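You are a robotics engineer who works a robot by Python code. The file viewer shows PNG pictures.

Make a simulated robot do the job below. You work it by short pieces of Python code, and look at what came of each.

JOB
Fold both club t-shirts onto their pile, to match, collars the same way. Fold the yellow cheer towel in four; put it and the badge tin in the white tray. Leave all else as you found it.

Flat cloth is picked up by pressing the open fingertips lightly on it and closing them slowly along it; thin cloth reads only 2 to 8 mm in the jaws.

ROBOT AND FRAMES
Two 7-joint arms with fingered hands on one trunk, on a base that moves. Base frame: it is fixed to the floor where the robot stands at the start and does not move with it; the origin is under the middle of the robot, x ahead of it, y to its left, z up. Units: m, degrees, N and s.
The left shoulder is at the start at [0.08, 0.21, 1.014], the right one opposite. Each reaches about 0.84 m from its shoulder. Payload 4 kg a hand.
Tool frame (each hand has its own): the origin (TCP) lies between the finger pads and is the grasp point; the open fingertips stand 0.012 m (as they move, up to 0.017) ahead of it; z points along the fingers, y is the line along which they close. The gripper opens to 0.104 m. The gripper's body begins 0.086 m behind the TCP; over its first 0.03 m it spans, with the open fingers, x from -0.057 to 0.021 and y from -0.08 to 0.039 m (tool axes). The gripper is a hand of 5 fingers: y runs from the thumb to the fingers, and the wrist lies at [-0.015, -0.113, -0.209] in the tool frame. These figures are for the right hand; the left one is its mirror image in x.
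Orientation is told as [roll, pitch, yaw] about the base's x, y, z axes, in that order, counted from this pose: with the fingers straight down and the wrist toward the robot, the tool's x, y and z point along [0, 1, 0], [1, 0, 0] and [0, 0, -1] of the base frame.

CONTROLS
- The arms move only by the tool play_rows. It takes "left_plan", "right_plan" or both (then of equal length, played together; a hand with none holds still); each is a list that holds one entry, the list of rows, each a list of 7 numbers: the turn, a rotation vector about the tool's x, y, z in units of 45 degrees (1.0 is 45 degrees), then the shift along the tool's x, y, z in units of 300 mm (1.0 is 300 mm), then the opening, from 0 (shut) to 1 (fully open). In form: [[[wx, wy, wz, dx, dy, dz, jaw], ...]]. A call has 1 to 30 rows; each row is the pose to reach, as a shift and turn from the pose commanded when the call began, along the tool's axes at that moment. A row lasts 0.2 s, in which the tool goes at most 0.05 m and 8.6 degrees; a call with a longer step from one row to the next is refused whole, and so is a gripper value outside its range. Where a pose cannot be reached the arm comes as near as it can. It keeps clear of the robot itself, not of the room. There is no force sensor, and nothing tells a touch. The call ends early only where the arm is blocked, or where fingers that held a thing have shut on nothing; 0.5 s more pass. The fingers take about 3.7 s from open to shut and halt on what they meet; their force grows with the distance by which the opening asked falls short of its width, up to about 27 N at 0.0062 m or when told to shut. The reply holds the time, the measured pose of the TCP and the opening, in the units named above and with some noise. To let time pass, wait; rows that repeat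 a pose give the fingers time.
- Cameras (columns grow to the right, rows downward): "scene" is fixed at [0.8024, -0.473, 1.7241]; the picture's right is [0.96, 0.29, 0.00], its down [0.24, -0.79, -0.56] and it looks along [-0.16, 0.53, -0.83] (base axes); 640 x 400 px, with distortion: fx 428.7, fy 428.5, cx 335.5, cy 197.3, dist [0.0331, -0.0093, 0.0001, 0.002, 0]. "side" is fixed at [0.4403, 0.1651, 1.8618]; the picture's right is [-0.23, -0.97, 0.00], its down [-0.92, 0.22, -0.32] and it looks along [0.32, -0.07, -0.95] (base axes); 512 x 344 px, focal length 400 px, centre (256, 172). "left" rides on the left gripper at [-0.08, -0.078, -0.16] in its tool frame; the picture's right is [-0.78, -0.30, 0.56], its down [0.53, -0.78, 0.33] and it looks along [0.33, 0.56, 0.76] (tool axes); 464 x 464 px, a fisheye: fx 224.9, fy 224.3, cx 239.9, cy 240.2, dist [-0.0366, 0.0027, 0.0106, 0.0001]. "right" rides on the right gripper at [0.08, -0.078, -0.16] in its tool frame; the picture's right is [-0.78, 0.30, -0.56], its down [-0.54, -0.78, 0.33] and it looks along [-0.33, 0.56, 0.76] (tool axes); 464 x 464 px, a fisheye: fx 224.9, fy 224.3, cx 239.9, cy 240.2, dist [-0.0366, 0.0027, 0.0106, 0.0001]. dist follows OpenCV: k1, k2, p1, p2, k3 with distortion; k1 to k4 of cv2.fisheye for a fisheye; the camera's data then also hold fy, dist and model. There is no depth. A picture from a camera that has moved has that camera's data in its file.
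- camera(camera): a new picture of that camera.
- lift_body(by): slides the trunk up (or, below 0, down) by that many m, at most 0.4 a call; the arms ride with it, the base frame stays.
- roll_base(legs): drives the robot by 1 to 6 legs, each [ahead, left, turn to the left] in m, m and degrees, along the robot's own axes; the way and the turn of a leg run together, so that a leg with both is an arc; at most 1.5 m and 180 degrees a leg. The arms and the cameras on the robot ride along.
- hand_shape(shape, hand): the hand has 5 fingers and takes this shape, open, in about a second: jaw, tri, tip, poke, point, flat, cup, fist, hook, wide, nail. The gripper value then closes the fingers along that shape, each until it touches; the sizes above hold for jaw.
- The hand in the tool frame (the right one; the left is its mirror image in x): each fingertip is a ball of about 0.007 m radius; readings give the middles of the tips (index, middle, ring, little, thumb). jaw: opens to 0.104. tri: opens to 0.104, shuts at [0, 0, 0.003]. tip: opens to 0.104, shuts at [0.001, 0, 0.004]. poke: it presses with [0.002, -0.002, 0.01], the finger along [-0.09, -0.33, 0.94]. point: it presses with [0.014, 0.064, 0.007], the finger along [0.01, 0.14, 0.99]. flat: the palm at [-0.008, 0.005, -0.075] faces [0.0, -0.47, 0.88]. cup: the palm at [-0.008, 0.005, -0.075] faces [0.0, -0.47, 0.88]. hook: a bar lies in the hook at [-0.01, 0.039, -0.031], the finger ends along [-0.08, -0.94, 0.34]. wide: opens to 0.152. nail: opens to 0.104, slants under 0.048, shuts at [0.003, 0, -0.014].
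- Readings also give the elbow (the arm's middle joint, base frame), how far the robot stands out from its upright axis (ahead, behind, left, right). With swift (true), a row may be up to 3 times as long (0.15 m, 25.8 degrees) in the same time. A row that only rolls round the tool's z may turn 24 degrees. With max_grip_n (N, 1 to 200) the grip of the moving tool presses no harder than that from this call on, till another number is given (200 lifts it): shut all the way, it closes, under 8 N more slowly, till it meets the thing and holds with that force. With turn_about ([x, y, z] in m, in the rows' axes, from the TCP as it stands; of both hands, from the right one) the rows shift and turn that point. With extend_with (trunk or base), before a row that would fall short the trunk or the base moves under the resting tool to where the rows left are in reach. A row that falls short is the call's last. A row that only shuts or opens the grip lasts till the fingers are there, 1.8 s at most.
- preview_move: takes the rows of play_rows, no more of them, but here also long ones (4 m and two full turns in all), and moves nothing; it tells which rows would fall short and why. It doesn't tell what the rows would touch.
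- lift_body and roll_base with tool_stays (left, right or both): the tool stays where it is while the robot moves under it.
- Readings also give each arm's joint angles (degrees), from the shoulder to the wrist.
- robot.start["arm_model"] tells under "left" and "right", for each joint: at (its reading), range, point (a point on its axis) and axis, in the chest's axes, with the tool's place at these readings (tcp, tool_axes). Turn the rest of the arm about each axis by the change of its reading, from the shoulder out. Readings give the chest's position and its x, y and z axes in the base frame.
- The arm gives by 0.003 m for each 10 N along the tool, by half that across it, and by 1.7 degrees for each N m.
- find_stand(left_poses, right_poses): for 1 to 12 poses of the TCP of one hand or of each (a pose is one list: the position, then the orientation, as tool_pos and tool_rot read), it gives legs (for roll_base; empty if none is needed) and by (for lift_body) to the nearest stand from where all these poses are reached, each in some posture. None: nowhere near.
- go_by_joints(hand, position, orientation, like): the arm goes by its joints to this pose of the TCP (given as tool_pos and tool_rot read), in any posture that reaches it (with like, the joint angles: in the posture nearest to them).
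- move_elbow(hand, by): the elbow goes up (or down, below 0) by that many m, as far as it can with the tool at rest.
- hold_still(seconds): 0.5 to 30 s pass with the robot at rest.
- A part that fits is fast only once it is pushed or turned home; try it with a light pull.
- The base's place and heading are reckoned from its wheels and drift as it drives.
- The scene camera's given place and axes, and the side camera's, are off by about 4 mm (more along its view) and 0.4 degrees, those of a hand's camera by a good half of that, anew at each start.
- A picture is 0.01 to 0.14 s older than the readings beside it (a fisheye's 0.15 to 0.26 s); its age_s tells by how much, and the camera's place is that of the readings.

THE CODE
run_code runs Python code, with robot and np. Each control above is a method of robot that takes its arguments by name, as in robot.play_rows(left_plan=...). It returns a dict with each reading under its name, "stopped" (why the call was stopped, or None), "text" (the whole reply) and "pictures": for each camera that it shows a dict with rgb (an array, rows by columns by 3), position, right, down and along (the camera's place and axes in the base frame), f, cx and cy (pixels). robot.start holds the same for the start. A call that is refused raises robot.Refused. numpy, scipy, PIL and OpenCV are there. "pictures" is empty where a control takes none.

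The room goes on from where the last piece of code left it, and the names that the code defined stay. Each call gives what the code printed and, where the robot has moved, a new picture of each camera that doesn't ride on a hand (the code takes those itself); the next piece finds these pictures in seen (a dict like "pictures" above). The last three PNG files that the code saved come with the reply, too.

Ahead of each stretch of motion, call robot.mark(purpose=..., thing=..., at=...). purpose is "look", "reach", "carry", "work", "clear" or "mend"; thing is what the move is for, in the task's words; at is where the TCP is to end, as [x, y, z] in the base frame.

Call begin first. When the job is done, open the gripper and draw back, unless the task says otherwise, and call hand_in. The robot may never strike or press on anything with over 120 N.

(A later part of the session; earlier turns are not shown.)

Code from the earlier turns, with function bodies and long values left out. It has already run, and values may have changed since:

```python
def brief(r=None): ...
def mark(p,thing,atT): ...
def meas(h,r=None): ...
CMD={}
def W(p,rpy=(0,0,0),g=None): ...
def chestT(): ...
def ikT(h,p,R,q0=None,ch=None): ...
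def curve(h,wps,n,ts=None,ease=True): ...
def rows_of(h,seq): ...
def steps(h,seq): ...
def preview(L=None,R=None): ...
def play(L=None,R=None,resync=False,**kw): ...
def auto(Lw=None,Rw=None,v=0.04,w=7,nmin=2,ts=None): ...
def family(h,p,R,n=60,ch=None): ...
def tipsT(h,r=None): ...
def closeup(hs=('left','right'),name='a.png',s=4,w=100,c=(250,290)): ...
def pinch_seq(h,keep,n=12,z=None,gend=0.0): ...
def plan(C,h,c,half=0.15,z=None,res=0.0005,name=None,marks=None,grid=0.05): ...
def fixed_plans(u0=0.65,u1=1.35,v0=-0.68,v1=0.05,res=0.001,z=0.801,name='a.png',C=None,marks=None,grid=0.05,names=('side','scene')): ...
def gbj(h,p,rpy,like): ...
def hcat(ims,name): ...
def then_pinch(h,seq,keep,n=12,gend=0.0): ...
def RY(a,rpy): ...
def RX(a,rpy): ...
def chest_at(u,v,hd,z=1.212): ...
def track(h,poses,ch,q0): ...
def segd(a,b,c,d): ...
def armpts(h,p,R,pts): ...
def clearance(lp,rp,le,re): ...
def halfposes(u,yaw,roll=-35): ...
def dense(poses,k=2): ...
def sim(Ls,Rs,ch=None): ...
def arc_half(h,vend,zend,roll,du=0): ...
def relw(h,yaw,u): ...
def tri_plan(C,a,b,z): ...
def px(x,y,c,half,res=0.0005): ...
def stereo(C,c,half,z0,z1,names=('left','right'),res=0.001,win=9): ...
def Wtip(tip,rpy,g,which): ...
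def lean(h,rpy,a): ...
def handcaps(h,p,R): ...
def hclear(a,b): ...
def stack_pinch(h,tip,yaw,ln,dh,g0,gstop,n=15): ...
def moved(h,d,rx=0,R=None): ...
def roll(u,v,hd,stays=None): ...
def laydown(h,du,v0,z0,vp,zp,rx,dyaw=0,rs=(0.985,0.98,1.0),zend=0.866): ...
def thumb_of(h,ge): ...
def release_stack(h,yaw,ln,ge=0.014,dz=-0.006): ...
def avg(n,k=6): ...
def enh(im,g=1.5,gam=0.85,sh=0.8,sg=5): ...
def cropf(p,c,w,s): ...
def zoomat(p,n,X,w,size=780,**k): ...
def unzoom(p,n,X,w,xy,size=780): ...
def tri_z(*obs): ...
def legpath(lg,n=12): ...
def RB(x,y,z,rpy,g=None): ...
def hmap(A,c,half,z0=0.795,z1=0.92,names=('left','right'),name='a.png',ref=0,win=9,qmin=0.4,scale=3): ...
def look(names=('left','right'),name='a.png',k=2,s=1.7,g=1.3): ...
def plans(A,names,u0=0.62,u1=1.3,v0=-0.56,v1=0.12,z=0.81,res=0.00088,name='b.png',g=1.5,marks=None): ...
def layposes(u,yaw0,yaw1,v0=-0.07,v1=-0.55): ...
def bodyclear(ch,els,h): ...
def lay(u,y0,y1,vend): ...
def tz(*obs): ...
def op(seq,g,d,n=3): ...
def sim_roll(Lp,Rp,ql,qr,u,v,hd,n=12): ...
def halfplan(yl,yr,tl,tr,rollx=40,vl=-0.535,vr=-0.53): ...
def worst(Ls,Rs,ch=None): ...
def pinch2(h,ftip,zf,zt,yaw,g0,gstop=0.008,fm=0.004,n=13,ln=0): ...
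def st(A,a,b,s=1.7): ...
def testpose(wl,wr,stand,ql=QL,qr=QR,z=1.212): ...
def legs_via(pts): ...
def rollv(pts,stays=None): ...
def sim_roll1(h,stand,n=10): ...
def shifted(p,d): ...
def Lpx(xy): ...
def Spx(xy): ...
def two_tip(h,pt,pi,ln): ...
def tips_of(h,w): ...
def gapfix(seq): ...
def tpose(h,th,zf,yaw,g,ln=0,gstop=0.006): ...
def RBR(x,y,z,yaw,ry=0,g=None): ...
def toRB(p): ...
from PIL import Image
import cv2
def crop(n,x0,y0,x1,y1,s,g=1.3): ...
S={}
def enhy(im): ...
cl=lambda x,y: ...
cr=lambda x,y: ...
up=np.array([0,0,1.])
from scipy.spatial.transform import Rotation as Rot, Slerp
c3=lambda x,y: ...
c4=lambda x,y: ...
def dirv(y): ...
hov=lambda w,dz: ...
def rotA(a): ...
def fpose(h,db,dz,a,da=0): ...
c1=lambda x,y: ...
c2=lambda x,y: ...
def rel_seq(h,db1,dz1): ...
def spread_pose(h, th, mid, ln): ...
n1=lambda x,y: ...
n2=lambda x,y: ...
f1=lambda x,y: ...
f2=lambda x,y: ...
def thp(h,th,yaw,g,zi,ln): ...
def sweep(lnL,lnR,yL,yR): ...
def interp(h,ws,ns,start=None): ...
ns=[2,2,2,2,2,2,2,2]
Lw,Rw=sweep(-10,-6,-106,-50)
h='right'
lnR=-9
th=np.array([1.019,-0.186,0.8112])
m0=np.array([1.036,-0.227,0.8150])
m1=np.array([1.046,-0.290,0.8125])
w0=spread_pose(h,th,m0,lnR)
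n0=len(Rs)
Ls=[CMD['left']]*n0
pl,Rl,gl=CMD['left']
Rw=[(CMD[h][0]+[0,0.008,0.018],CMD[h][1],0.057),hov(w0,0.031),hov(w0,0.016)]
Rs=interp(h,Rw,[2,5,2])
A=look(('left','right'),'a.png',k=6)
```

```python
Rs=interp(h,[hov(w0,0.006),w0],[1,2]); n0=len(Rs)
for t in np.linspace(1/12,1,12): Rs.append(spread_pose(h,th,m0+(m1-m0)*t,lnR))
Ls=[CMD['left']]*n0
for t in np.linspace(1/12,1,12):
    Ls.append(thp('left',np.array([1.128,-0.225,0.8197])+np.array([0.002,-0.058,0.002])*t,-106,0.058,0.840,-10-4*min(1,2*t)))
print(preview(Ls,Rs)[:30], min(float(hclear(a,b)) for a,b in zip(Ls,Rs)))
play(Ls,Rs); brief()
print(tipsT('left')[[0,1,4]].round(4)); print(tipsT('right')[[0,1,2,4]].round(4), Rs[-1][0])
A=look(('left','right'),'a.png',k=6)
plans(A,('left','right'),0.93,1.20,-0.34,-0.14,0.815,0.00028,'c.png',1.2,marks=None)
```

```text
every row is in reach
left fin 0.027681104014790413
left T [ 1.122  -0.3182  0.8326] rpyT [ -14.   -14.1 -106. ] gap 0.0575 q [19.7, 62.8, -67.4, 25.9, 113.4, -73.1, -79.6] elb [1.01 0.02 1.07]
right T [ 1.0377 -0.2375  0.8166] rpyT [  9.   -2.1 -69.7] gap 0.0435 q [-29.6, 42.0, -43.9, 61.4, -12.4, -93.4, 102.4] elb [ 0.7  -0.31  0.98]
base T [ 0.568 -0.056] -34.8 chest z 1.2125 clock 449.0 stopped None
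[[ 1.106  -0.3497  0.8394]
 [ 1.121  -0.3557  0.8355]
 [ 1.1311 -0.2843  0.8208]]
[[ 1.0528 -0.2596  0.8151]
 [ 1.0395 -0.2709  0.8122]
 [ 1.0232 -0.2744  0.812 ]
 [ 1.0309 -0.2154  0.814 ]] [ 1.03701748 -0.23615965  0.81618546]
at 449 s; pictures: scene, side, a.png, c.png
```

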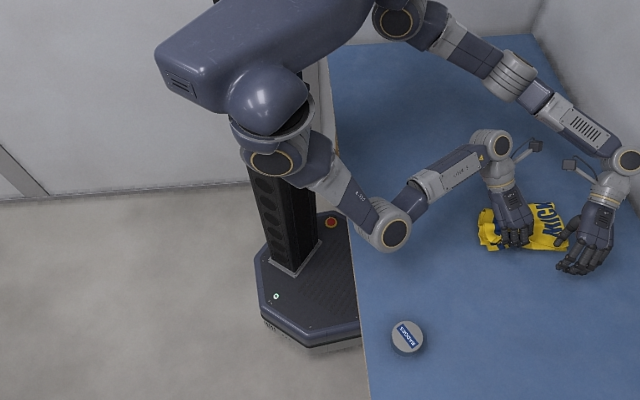

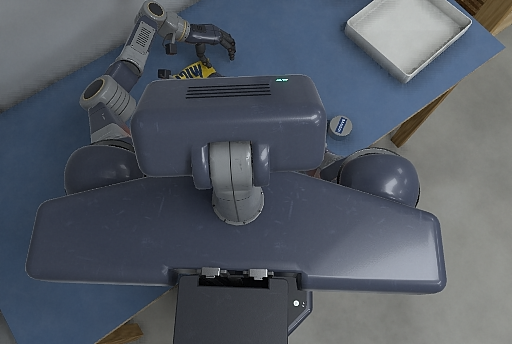

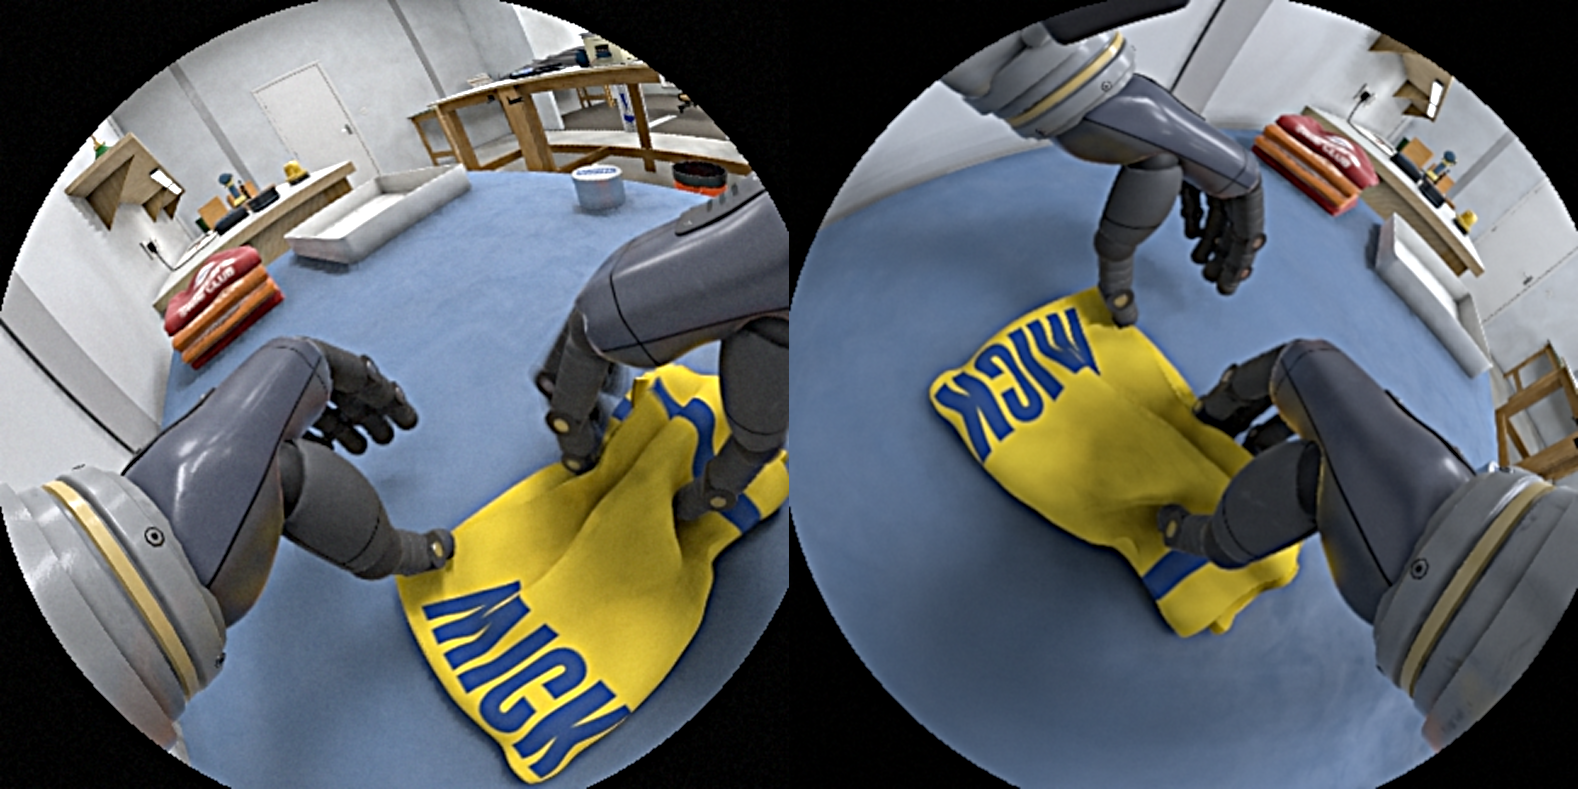

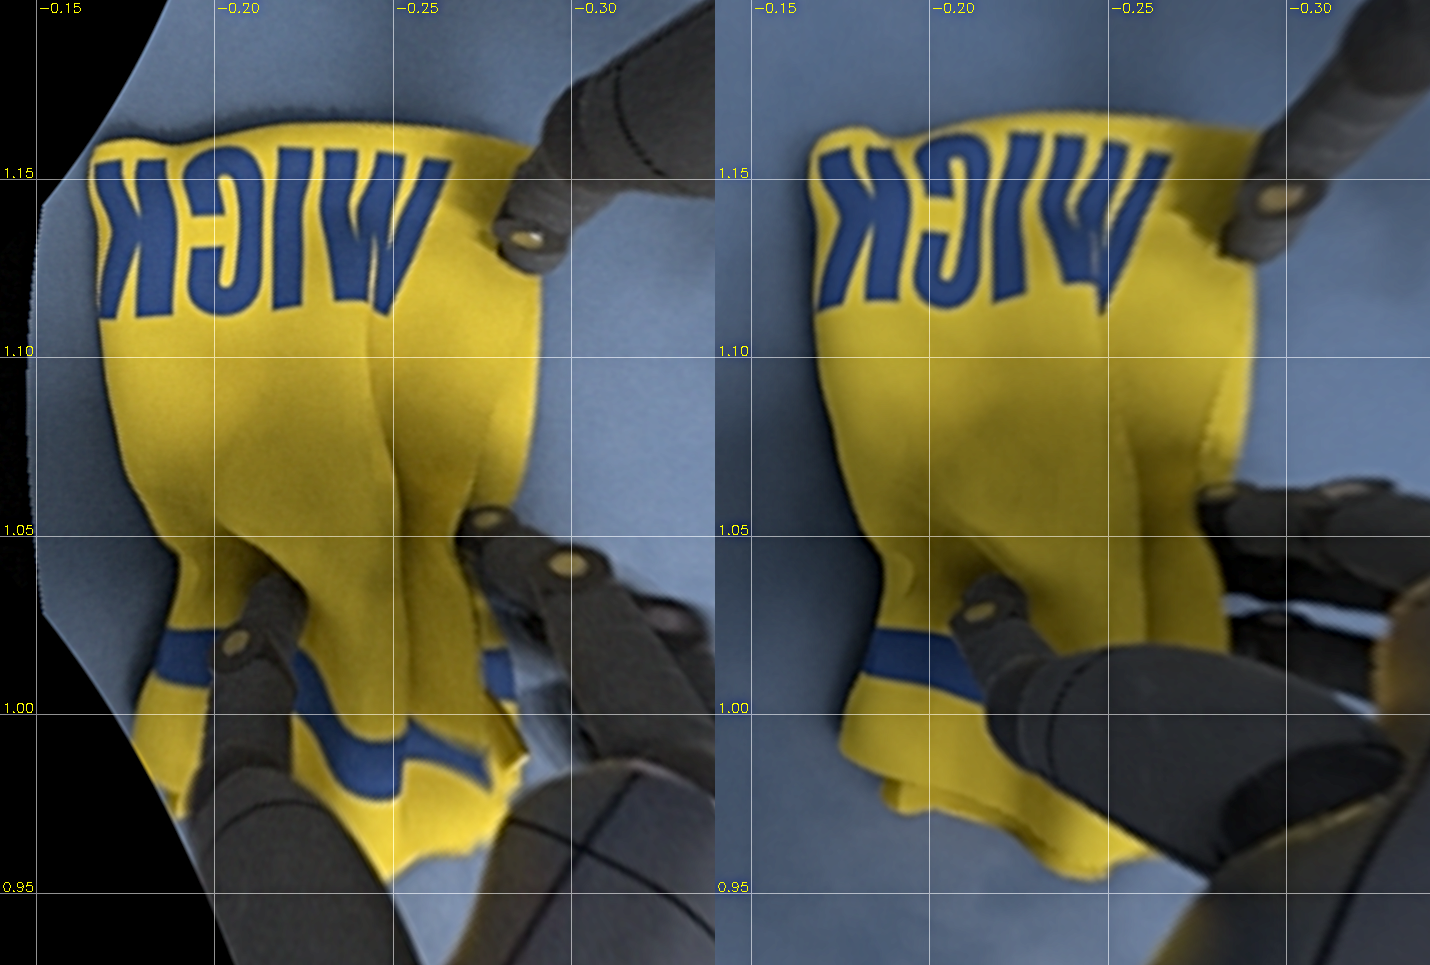

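```python
print(S['r']['text'][:1500])
A=look(('left','right'),'a.png',k=3)
r=robot.preview_move(right_plan=[[[0,0,0,0,0,0,0.87]]]); print(r['text'])
```

```text
clock: 449.0
left_tool_pos: [1.1582, 0.1364, 0.8326]
left_tool_rot: [-14.0, -14.1, -83.5]
left_finger_gap: 0.0575
left_shape: jaw
left_fingertips: [[-0.006, 0.0353, 0.0034], [0.0106, 0.0359, 0.0036], [0.0288, 0.0361, -0.0005], [0.0417, 0.0381, -0.0116], [0.0001, -0.0369, 0.003]]
left_joint angles: [19.7, 62.8, -67.4, 25.9, 113.4, -73.1, -79.6]
left_elbow: [0.928, 0.404, 1.069]
right_tool_pos: [1.0494, 0.1786, 0.8166]
right_tool_rot: [9.0, -2.1, -47.2]
right_finger_gap: 0.0435
right_shape: jaw
right_fingertips: [[0.0061, 0.0259, 0.0034], [-0.0106, 0.0318, 0.004], [-0.0269, 0.0294, 0.0015], [-0.0423, 0.0306, -0.0125], [0.001, -0.0231, 0.0019]]
right_joint angles: [-29.6, 42.0, -43.9, 61.4, -12.4, -93.4, 102.4]
right_elbow: [0.765, -0.015, 0.98]
left joints allow a turn about the tool's z of: [10.0, -170.0]
right joints allow a turn about the tool's z of: [60.0, -190.0]
trunk travel left (down, up): [-0.587, 0.253]
robot x, y, heading: [0.5459, 0.1658, -12.3]
stands out: [0.68, 0.27, 0.39, 0.3]
chest position: [0.5501, 0.1644, 1.2125]
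chest axes: [[0.9771, -0.2128, -0.003], [0.2128, 0.9771, -0.001], [0.0032, 0.0004, 1.0]]
every row is in reach
right fingertips at the last pose, as now bent (base frame): [[1.071, 0.165, 0.814], [1.062, 0.15, 0.812], [1.045, 0.144, 0.812], [1.033, 0.131, 0.822], [1.032, 0.198, 0.812]]
at 449 s; pictures: scene, side, a.png
```

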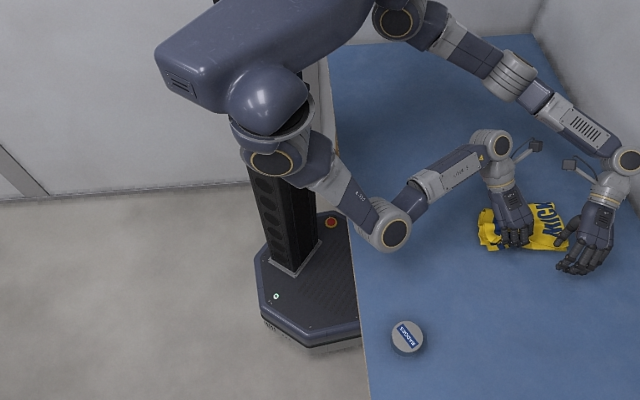

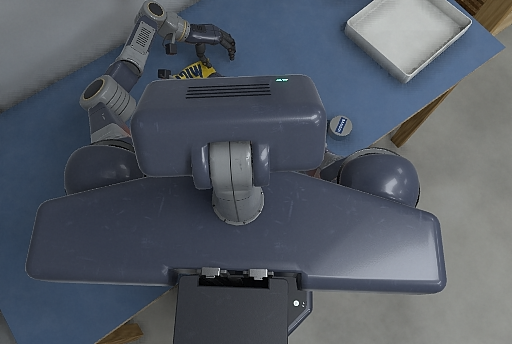

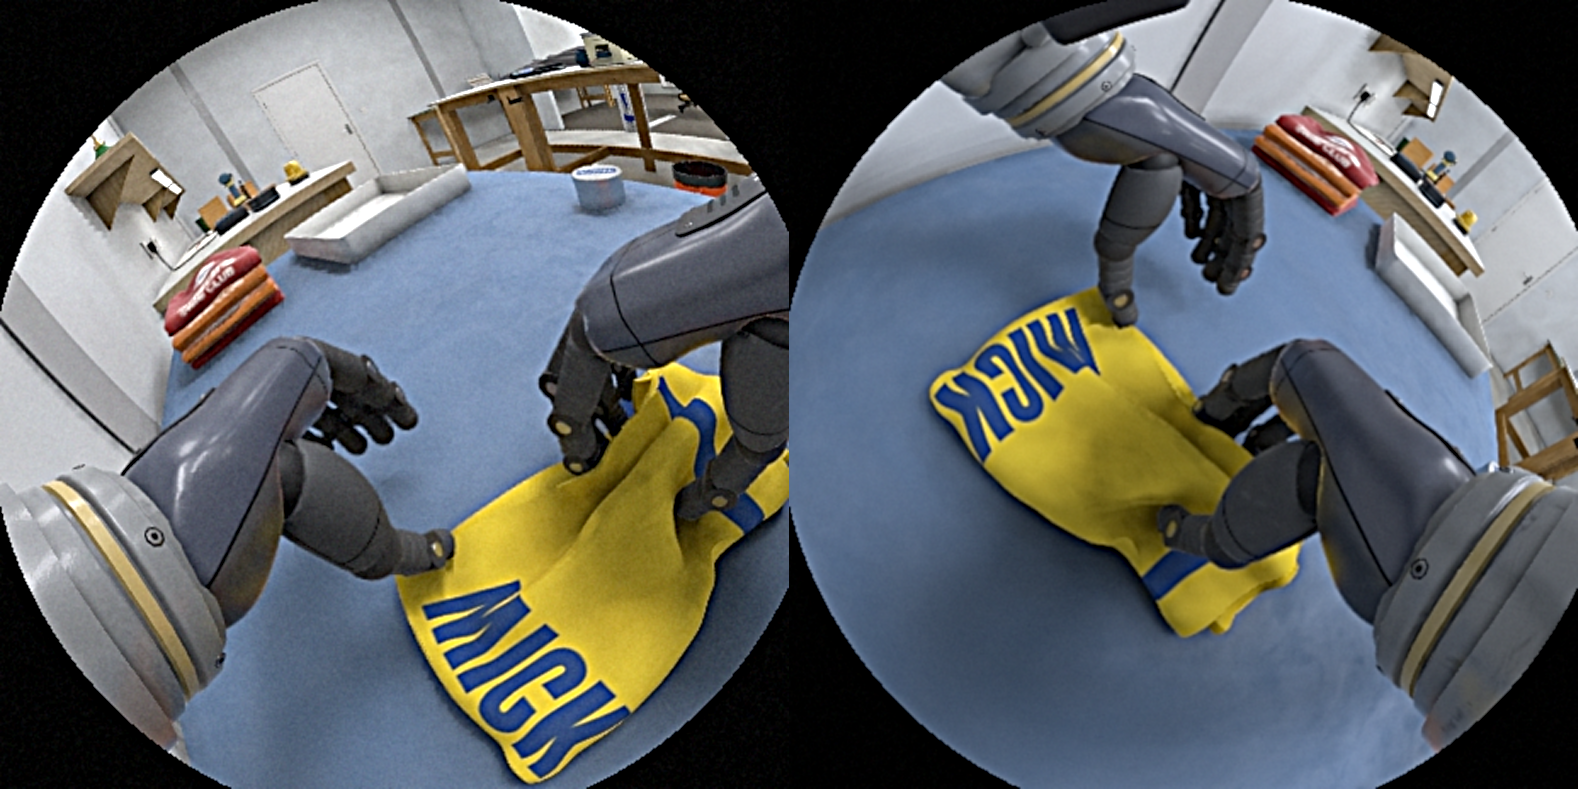

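```python
pR,RR,_=CMD['right']; pl,Rl,gl=CMD['left']
Rs=[]; Ls=[]
for i,dz in enumerate([-0.0004,-0.0008,-0.001,-0.0012,-0.001,-0.0008,-0.0004,0.0,0.003,0.009,0.018,0.028]):
    Rs.append((pR+up*dz+np.array([0,-0.0003*i,0]),RR,0.104))
    t=max(0,(i-3)/8.)
    Ls.append((pl+up*0.022*t+np.array([0.012,0,0])*t,Rl,gl))
print(preview(Ls,Rs)[:30], min(float(hclear(a,b)) for a,b in zip(Ls,Rs)))
mark('mend','yellow cheer towel',Rs[-1][0])
play(Ls,Rs); brief()
A=look(('left','right'),'a.png',k=6)
plans(A,('left','right'),0.93,1.20,-0.34,-0.14,0.815,0.00028,'c.png',1.2,marks=None)
p=avg('scene',8); c=cv2.resize(p['rgb'][160:290,450:610].astype(np.uint8),None,fx=7,fy=7,interpolation=cv2.INTER_CUBIC)
Image.fromarray(np.clip(c*1.2,0,255).astype(np.uint8)).save('b.png')
```

```text
every row is in reach
left fin 0.02707751841582463
left T [ 1.1337 -0.3174  0.8555] rpyT [ -14.   -14.1 -106. ] gap 0.0575 q [19.9, 66.0, -69.5, 25.1, 116.3, -74.7, -78.6] elb [1.02 0.02 1.08]
right T [ 1.037  -0.2408  0.8444] rpyT [  9.   -2.1 -69.7] gap 0.1029 q [-28.1, 43.6, -44.6, 65.3, -11.2, -97.4, 100.3] elb [ 0.71 -0.31  0.99]
base T [ 0.568 -0.056] -34.8 chest z 1.2125 clock 453.1 stopped None
at 453 s; pictures: scene, side, a.png, c.png, b.png
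```

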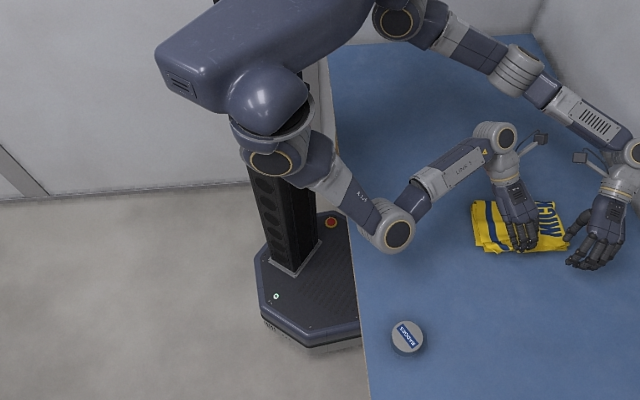

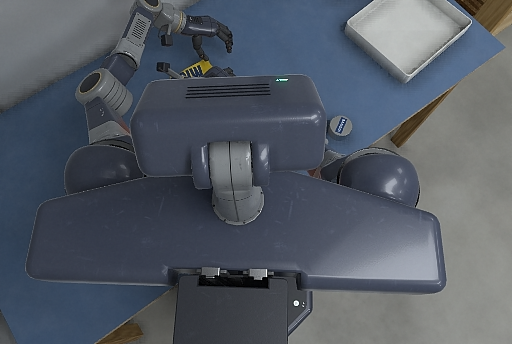

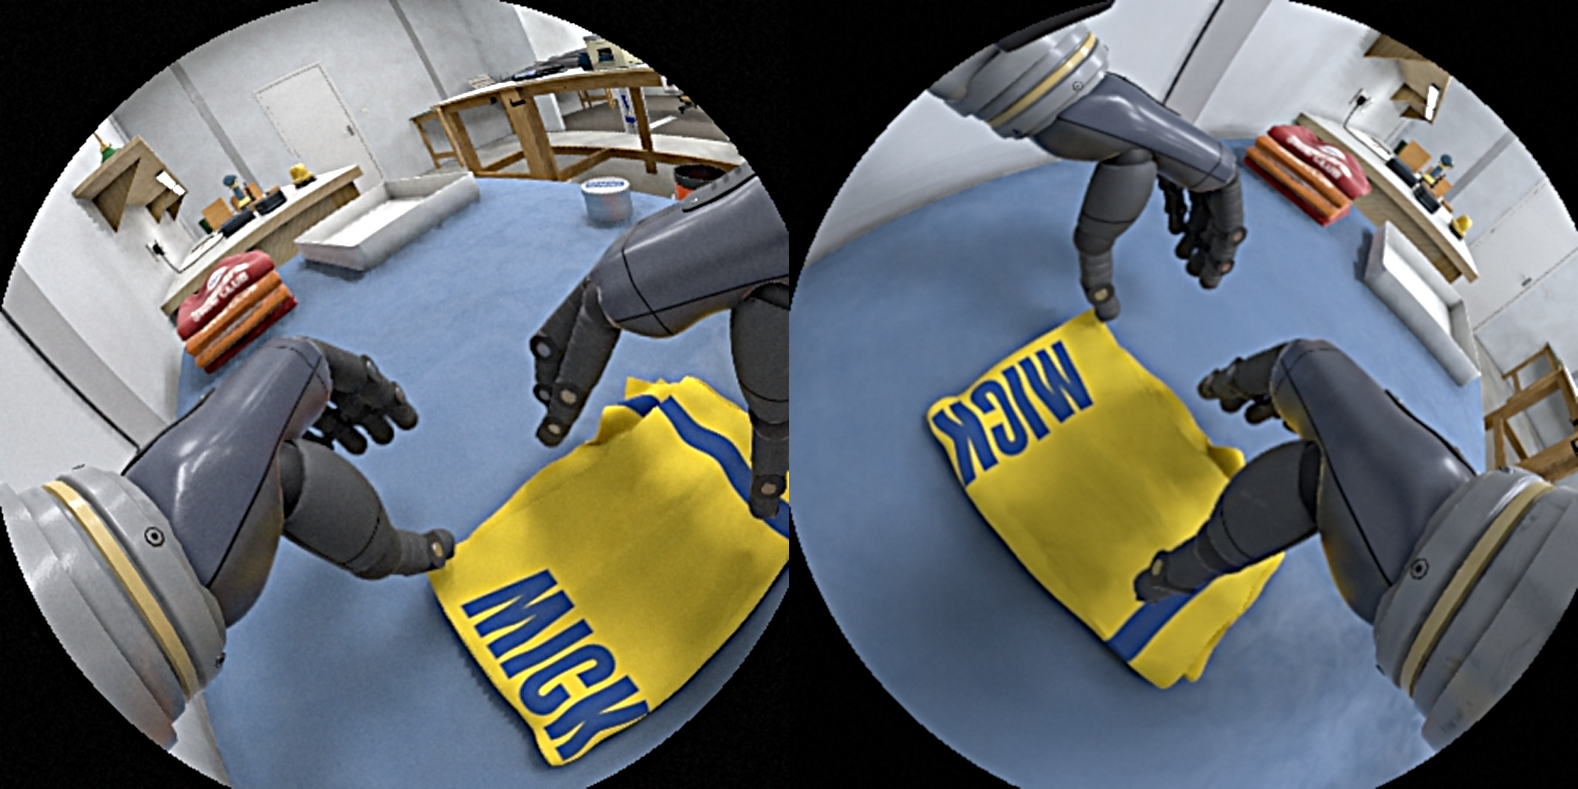

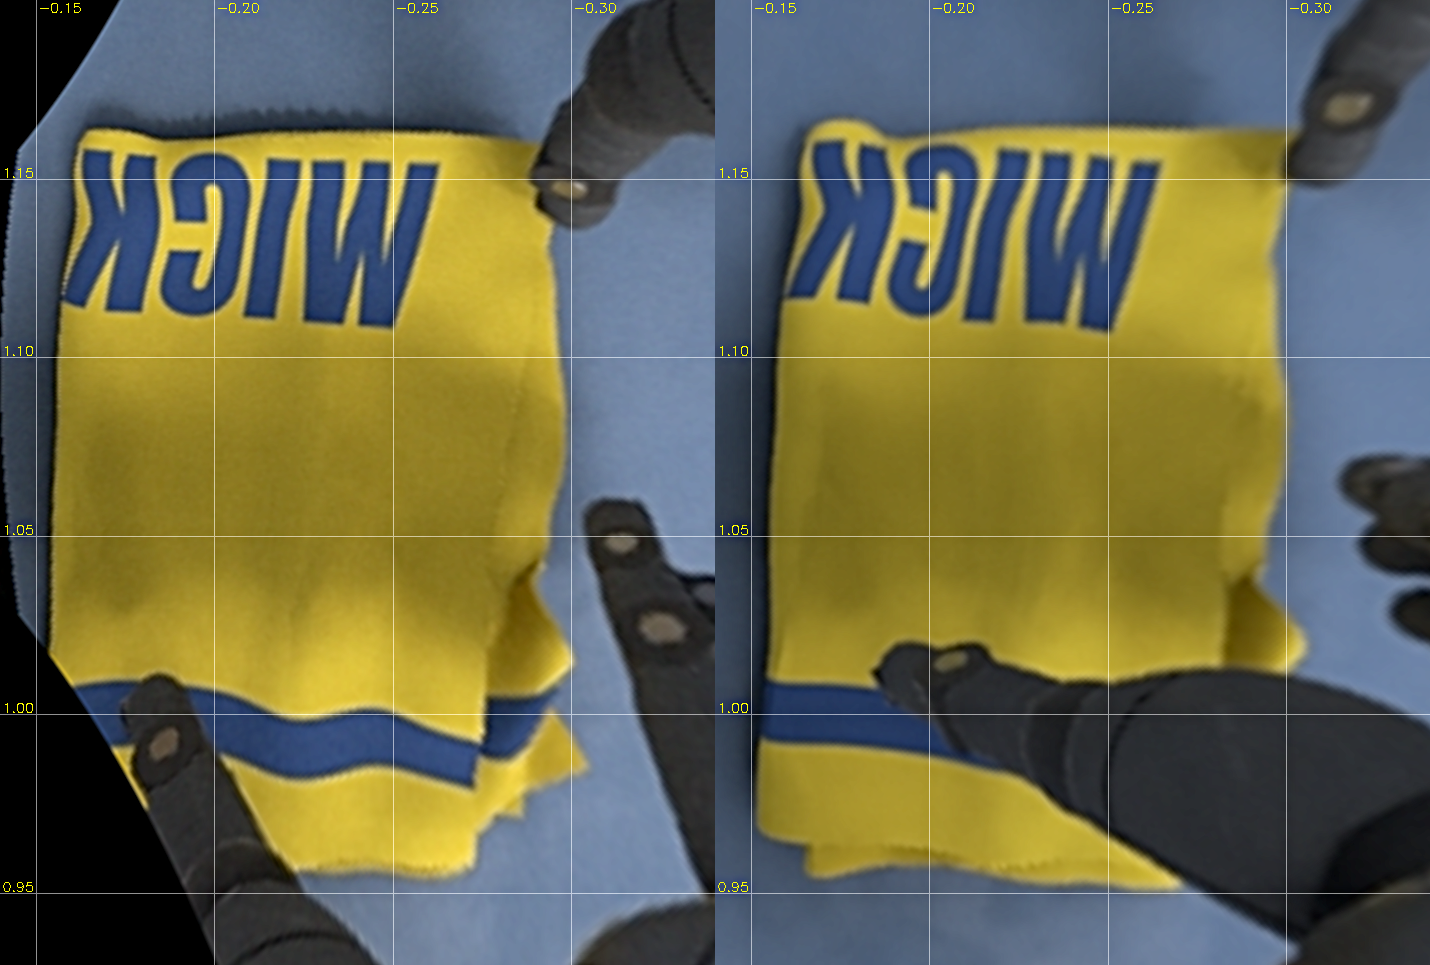

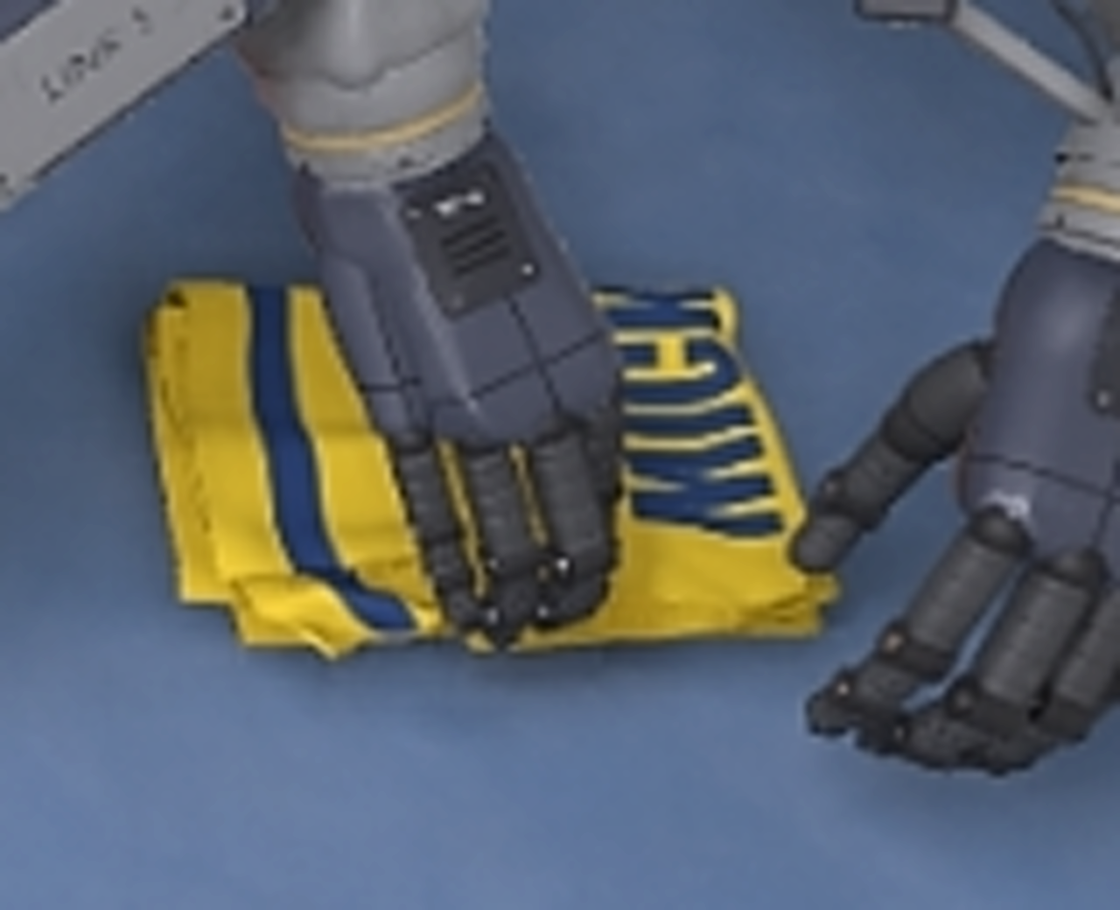

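```python
yl,yr=-104,-64
def fpinch(h,fmid,yaw,g0,zf,zt,ln,gstop=0.013):
    gs=list(np.arange(g0,0.0149,-0.0045))+[0.013,0.013,0,0,0]
    out=[]
    y=np.array([*dirv(yaw),0]); x=np.array([-y[1],y[0],0]); s=1 if h=='right' else -1
    for i,g in enumerate(gs):
        ge=max(gs[max(0,i-1)]*0.5+g*0.5,gstop) if i else g
        d=ge+0.0155; dz=zf-zt; hor=np.sqrt(d*d-dz*dz)
        f=np.array([*fmid,0])-y*0.003*min(1,i/(len(gs)-4))
        th=f-y*hor+x*0.0025*s+up*zt
        w=thp(h,th,yaw,ge,zf,ln)
        out.append((w[0],w[1],g))
    return out
PL=fpinch('left',(1.126,-0.205),yl,0.046,0.8128,0.8025,-5)
PR=fpinch('right',(0.994,-0.198),yr,0.0505,0.8128,0.8025,-5)
PL=[PL[0]]*(len(PR)-len(PL))+PL
print([round(w[2],4) for w in PL],[round(w[2],4) for w in PR])
for h,P in (('left',PL),('right',PR)):
    for w in (P[0],P[5],P[-4]): print(h,np.round(w[0],4),round(w[2],4),np.round(tips_of(h,w),4).tolist())
Lw=[(CMD['left'][0]*0.4+PL[0][0]*0.6+[0.004,0,0.026],PL[0][1],0.05),hov(PL[0],0.036),hov(PL[0],0.022)]
Rw=[(CMD['right'][0]*0.3+PR[0][0]*0.7+[0,0,0.024],PR[0][1],0.075),hov(PR[0],0.036),hov(PR[0],0.022)]
Ls=interp('left',Lw,[5,3,2]); Rs=interp('right',Rw,[5,3,2])
print(preview(Ls+PL,Rs+PR)[:30]); sim(Ls+PL,Rs+PR); print([round(float(hclear(a,b)),3) for a,b in zip(Ls+PL,Rs+PR)])
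print([np.round(tips_of('left',a)[:,2].min(),3) for a in Ls],[np.round(tips_of('right',a)[:,2].min(),3) for a in Rs])
```

```text
[np.float64(0.046), np.float64(0.046), np.float64(0.0415), np.float64(0.037), np.float64(0.0325), np.float64(0.028), np.float64(0.0235), np.float64(0.019), 0.013, 0.013, 0, 0, 0] [np.float64(0.0505), np.float64(0.046), np.float64(0.0415), np.float64(0.037), np.float64(0.0325), np.float64(0.028), np.float64(0.0235), np.float64(0.019), 0.013, 0.013, 0, 0, 0]
left [ 1.1313 -0.1745  0.8108] 0.046 [[1.1177, -0.2032, 0.8128], [1.1341, -0.2075, 0.8114], [1.1507, -0.2122, 0.814], [1.1383, -0.1453, 0.8025]]
left [ 1.1298 -0.1806  0.8108] 0.028 [[1.1183, -0.2007, 0.8126], [1.1347, -0.2051, 0.8112], [1.1514, -0.2096, 0.8138], [1.1345, -0.1605, 0.8027]]
left [ 1.1281 -0.1875  0.8106] 0.013 [[1.1184, -0.2003, 0.8129], [1.1347, -0.2049, 0.8115], [1.1515, -0.209, 0.8142], [1.1308, -0.1755, 0.8024]]
right [ 0.9815 -0.1673  0.8108] 0.0505 [[1.0017, -0.1945, 0.8128], [0.9866, -0.2021, 0.8114], [0.9713, -0.2102, 0.814], [0.9676, -0.1381, 0.8025]]
right [ 0.9851 -0.1748  0.8108] 0.028 [[1.0005, -0.192, 0.8126], [0.9855, -0.1997, 0.8112], [0.9701, -0.2076, 0.8138], [0.9763, -0.1561, 0.8027]]
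right [ 0.9883 -0.1813  0.8106] 0.013 [[1.0004, -0.1918, 0.8129], [0.9854, -0.1997, 0.8115], [0.9699, -0.2072, 0.8142], [0.9832, -0.1701, 0.8024]]
every row is in reach
left fin
left err 0.0003 margin 32 lowest elbow [0.97 0.16 1.02] end q [ 53.  51. -75.  52. 112. -70. -89.] elb [0.97 0.16 1.02]
right err 0.0003 margin 7 lowest elbow [ 0.7  -0.28  0.97] end q [ -41.   40.  -56.   58.  -24. -104.  112.] elb [ 0.7  -0.27  0.97]
clear 0.038
[0.037, 0.039, 0.041, 0.044, 0.047, 0.045, 0.045, 0.047, 0.047, 0.047, 0.047, 0.047, 0.047, 0.048, 0.048, 0.049, 0.05, 0.052, 0.055, 0.058, 0.058, 0.058, 0.058]
[np.float64(0.844), np.float64(0.845), np.float64(0.845), np.float64(0.846), np.float64(0.846), np.float64(0.844), np.float64(0.841), np.float64(0.838), np.float64(0.832), np.float64(0.824)] [np.float64(0.838), np.float64(0.837), np.float64(0.836), np.float64(0.835), np.float64(0.834), np.float64(0.836), np.float64(0.837), np.float64(0.838), np.float64(0.832), np.float64(0.824)]
at 453 s; pictures: scene, side
```

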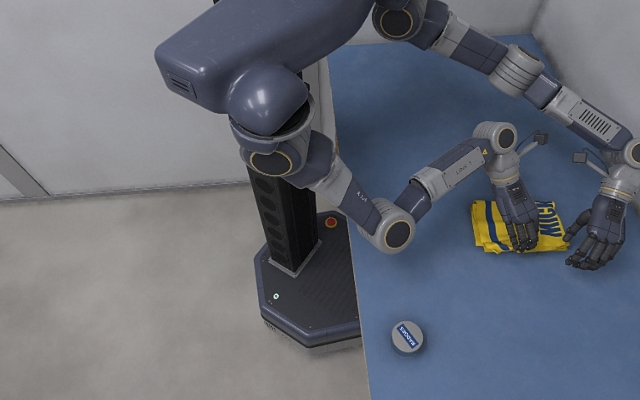

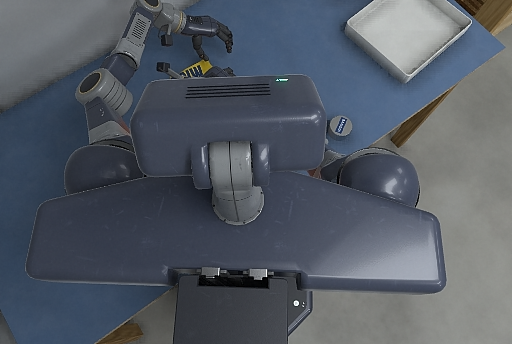

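```python
yr=-60
PL=fpinch('left',(1.127,-0.205),yl,0.046,0.8128,0.8025,-5)
PR=fpinch('right',(1.002,-0.198),yr,0.0505,0.8128,0.8025,-5)
PL=[PL[0]]*(len(PR)-len(PL))+PL
Lw=[(CMD['left'][0]*0.4+PL[0][0]*0.6+[0.004,0,0.026],PL[0][1],0.05),hov(PL[0],0.038),hov(PL[0],0.024)]
Rw=[(CMD['right'][0]*0.3+PR[0][0]*0.7+[0,0,0.031],PR[0][1],0.075),hov(PR[0],0.038),hov(PR[0],0.024)]
Rw[1]=(Rw[1][0],Rw[1][1],0.060)
Ls=interp('left',Lw,[5,3,2]); Rs=interp('right',Rw,[5,3,2])
print(preview(Ls+PL,Rs+PR)[:30]); sim(Ls+PL,Rs+PR)
mark('reach','yellow cheer towel',PL[-1][0])
play(Ls,Rs); brief()
print(tipsT('left')[[0,1,4]].round(4)); print(tipsT('right')[[0,1,4]].round(4))
A=look(('left','right'),'a.png',k=6)
plans(A,('left','right'),0.93,1.20,-0.32,-0.12,0.813,0.00028,'c.png',1.2,marks=None)
p=avg('scene',8); c=cv2.resize(p['rgb'][160:290,450:610].astype(np.uint8),None,fx=7,fy=7,interpolation=cv2.INTER_CUBIC)
Image.fromarray(np.clip(c*1.2,0,255).astype(np.uint8)).save('b.png')
```

```text
every row is in reach
left fin
left err 0.0003 margin 31 lowest elbow [0.97 0.16 1.02] end q [ 53.  51. -75.  52. 112. -70. -89.] elb [0.97 0.16 1.02]
right err 0.0002 margin 10 lowest elbow [ 0.69 -0.29  0.97] end q [ -39.   39.  -57.   60.  -25. -101.  109.] elb [ 0.7  -0.28  0.97]
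clear 0.039
left T [ 1.1323 -0.1754  0.8347] rpyT [  -4.9  -10.2 -103.8] gap 0.047 q [54.3, 57.4, -80.0, 61.4, 103.8, -68.7, -73.8] elb [0.98 0.17 1.05]
right T [ 0.9878 -0.1688  0.8354] rpyT [  5.1  -9.4 -60.3] gap 0.0478 q [-36.3, 39.4, -50.8, 69.6, -17.3, -103.6, 101.5] elb [ 0.69 -0.29  0.97]
base T [ 0.568 -0.056] -34.8 chest z 1.2125 clock 455.6 stopped None
[[ 1.1184 -0.2028  0.8372]
 [ 1.1354 -0.2081  0.8351]
 [ 1.1391 -0.1465  0.8271]]
[[ 1.0088 -0.1922  0.8368]
 [ 0.9947 -0.2021  0.8355]
 [ 0.9742 -0.1443  0.8282]]
at 456 s; pictures: scene, side, a.png, c.png, b.png
```

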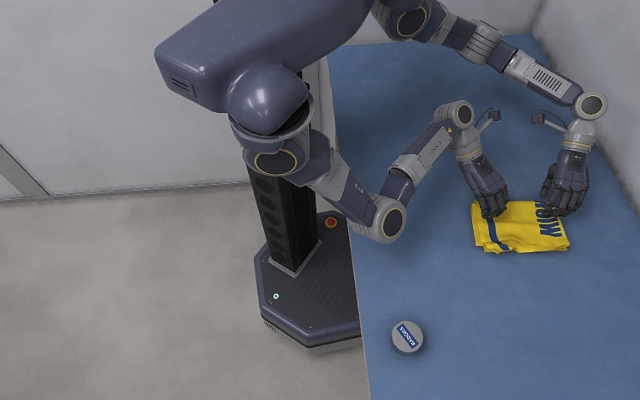

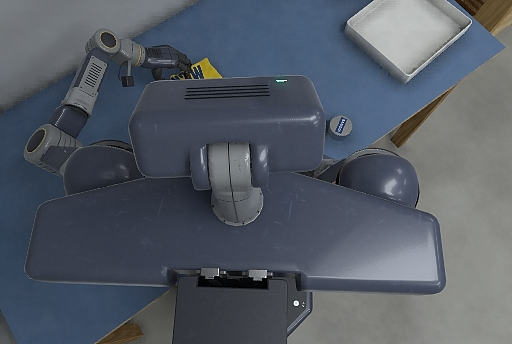

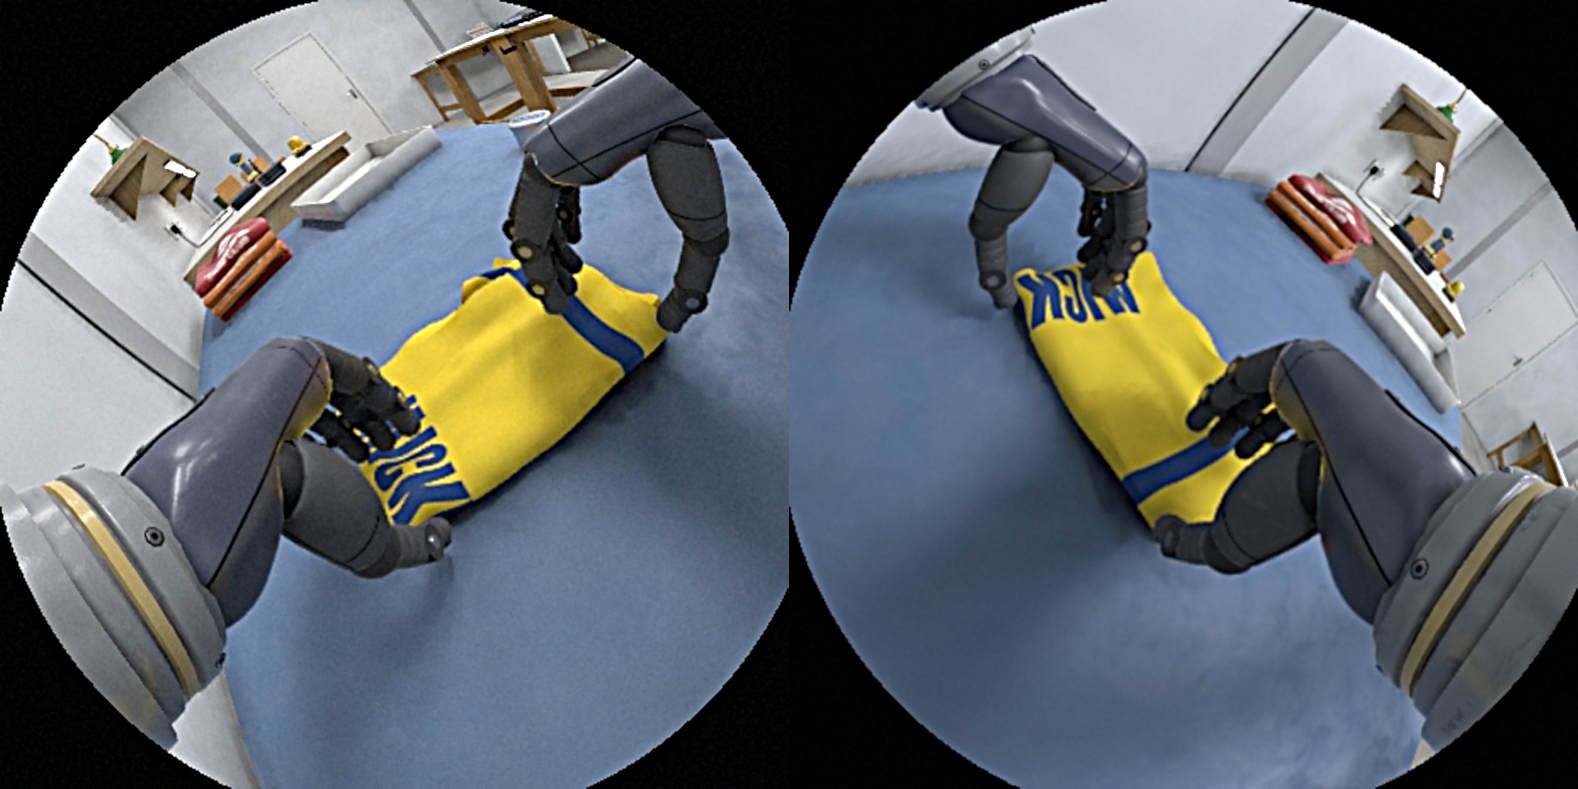

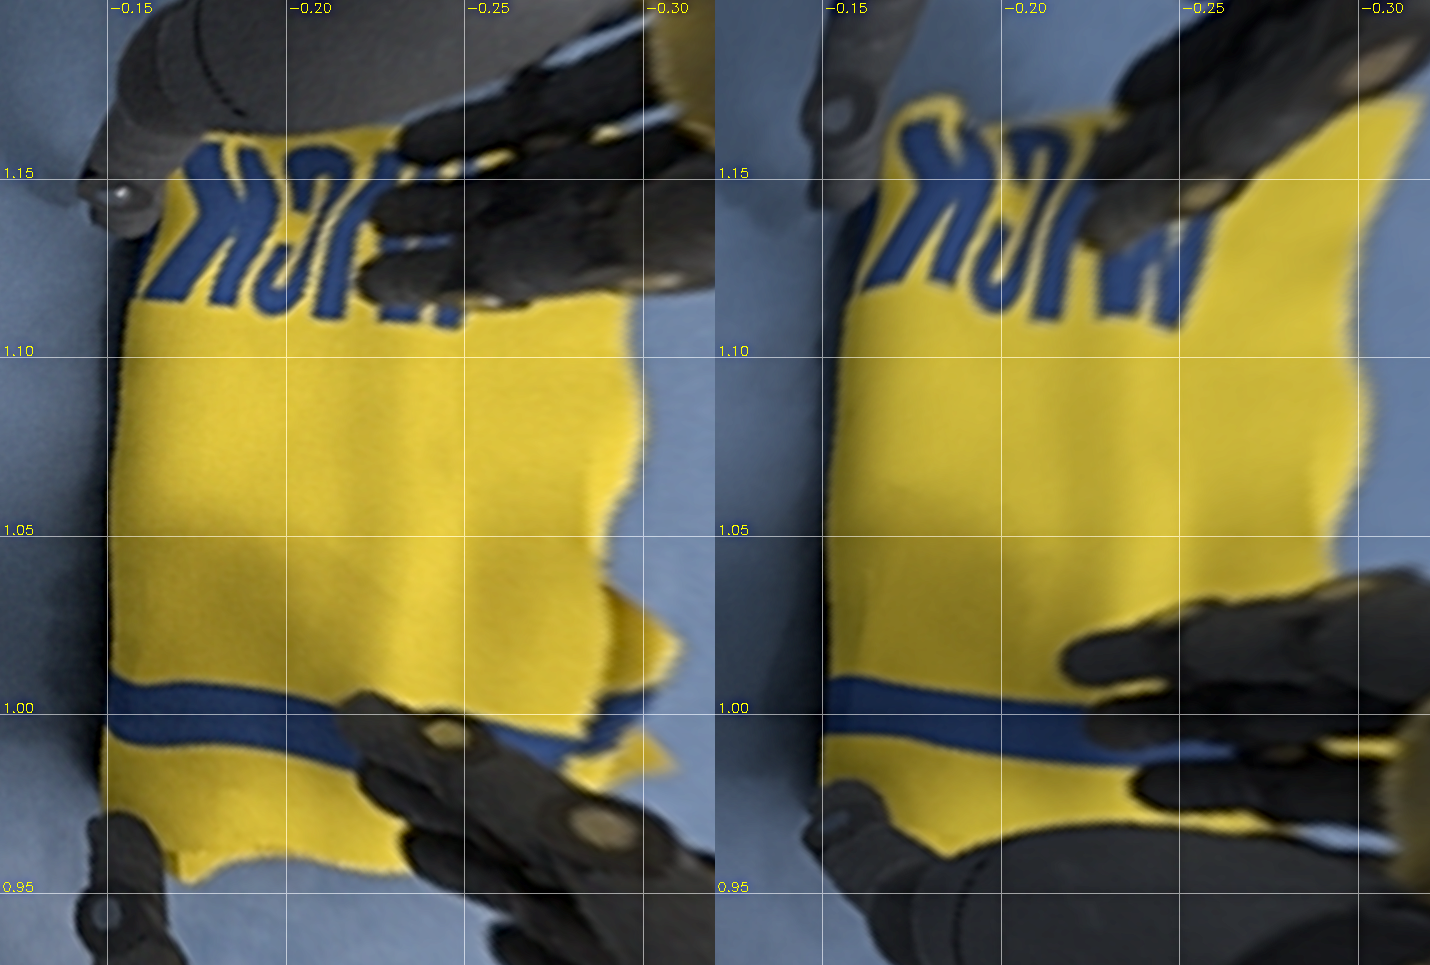

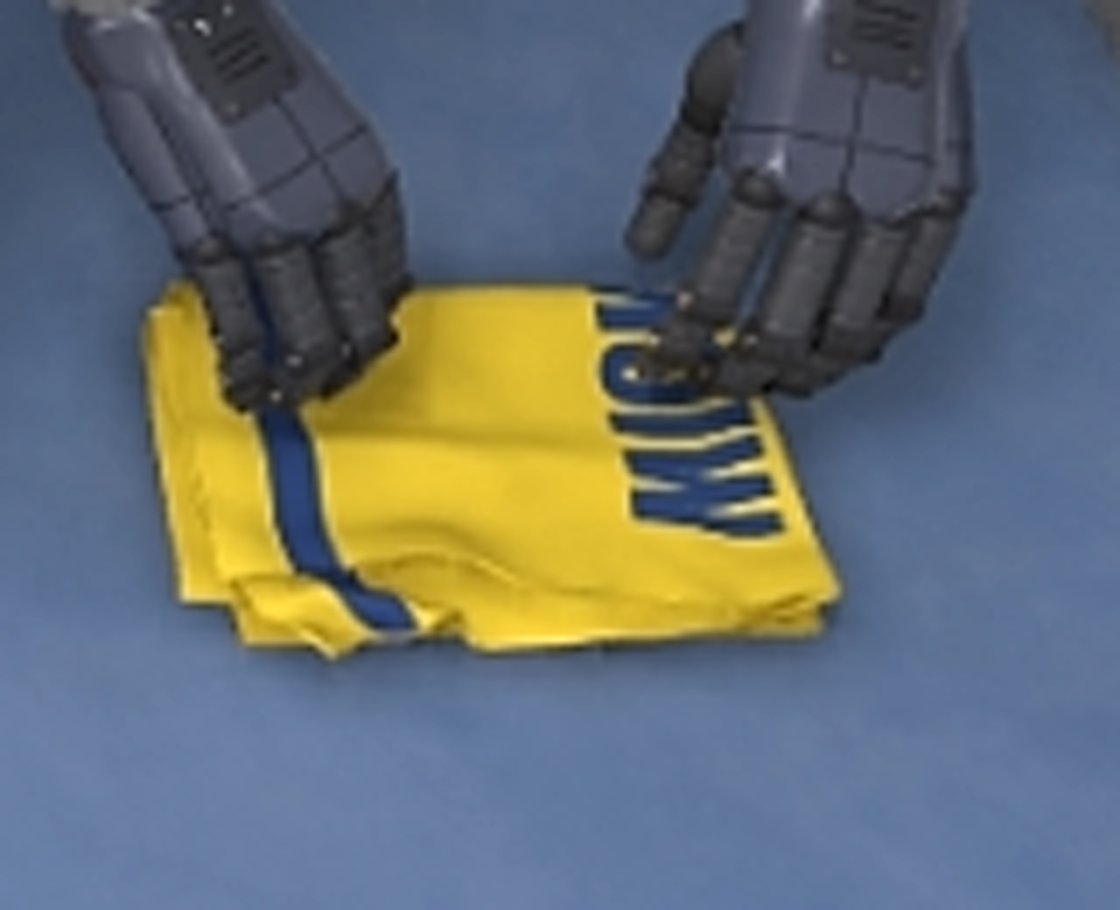

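```python
PR=fpinch('right',(1.003,-0.195),yr,0.053,0.8128,0.8025,-5)
PL=fpinch('left',(1.127,-0.204),yl,0.047,0.8128,0.8025,-5)
PL=[PL[0]]*(len(PR)-len(PL))+PL
print([round(float(w[2]),4) for w in PL],[round(float(w[2]),4) for w in PR])
Ls=[hov(PL[0],0.017),hov(PL[0],0.009),hov(PL[0],0.003)]+PL
Rs=[hov(PR[0],0.017),hov(PR[0],0.009),hov(PR[0],0.003)]+PR
print(preview(Ls,Rs)[:30])
play(Ls,Rs); brief()
print(tipsT('left')[[0,1,4]].round(4)); print(tipsT('right')[[0,1,4]].round(4))
A=look(('left','right'),'a.png',k=5)
Image.fromarray(np.hstack([crop('left',200,220,310,330,7),crop('right',100,110,210,220,7)])).save('b.png')
Image.fromarray(np.hstack([crop('left',290,120,400,230,7),crop('right',160,220,270,330,7)])).save('c.png')
```

```text
[0.047, 0.047, 0.0425, 0.038, 0.0335, 0.029, 0.0245, 0.02, 0.0155, 0.013, 0.013, 0.0, 0.0, 0.0] [0.053, 0.0485, 0.044, 0.0395, 0.035, 0.0305, 0.026, 0.0215, 0.017, 0.013, 0.013, 0.0, 0.0, 0.0]
every row is in reach
left fin
left T [ 1.1297 -0.1876  0.8129] rpyT [  -4.7  -22.4 -103.8] gap 0.0076 q [52.9, 50.7, -74.7, 52.2, 112.0, -70.3, -89.0] elb [0.96 0.16 1.02]
right T [ 0.997  -0.18    0.8125] rpyT [  4.8 -22.3 -59.8] gap 0.0084 q [-39.3, 39.2, -57.2, 59.7, -25.2, -101.4, 108.6] elb [ 0.7  -0.28  0.97]
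base T [ 0.568 -0.056] -34.8 chest z 1.2125 clock 459.9 stopped None
[[ 1.1181 -0.1978  0.8152]
 [ 1.1368 -0.2027  0.8127]
 [ 1.1283 -0.1839  0.812 ]]
[[ 1.0088 -0.188   0.8139]
 [ 0.9935 -0.1969  0.813 ]
 [ 0.9966 -0.176   0.8112]]
at 460 s; pictures: scene, side, a.png, b.png, c.png
```

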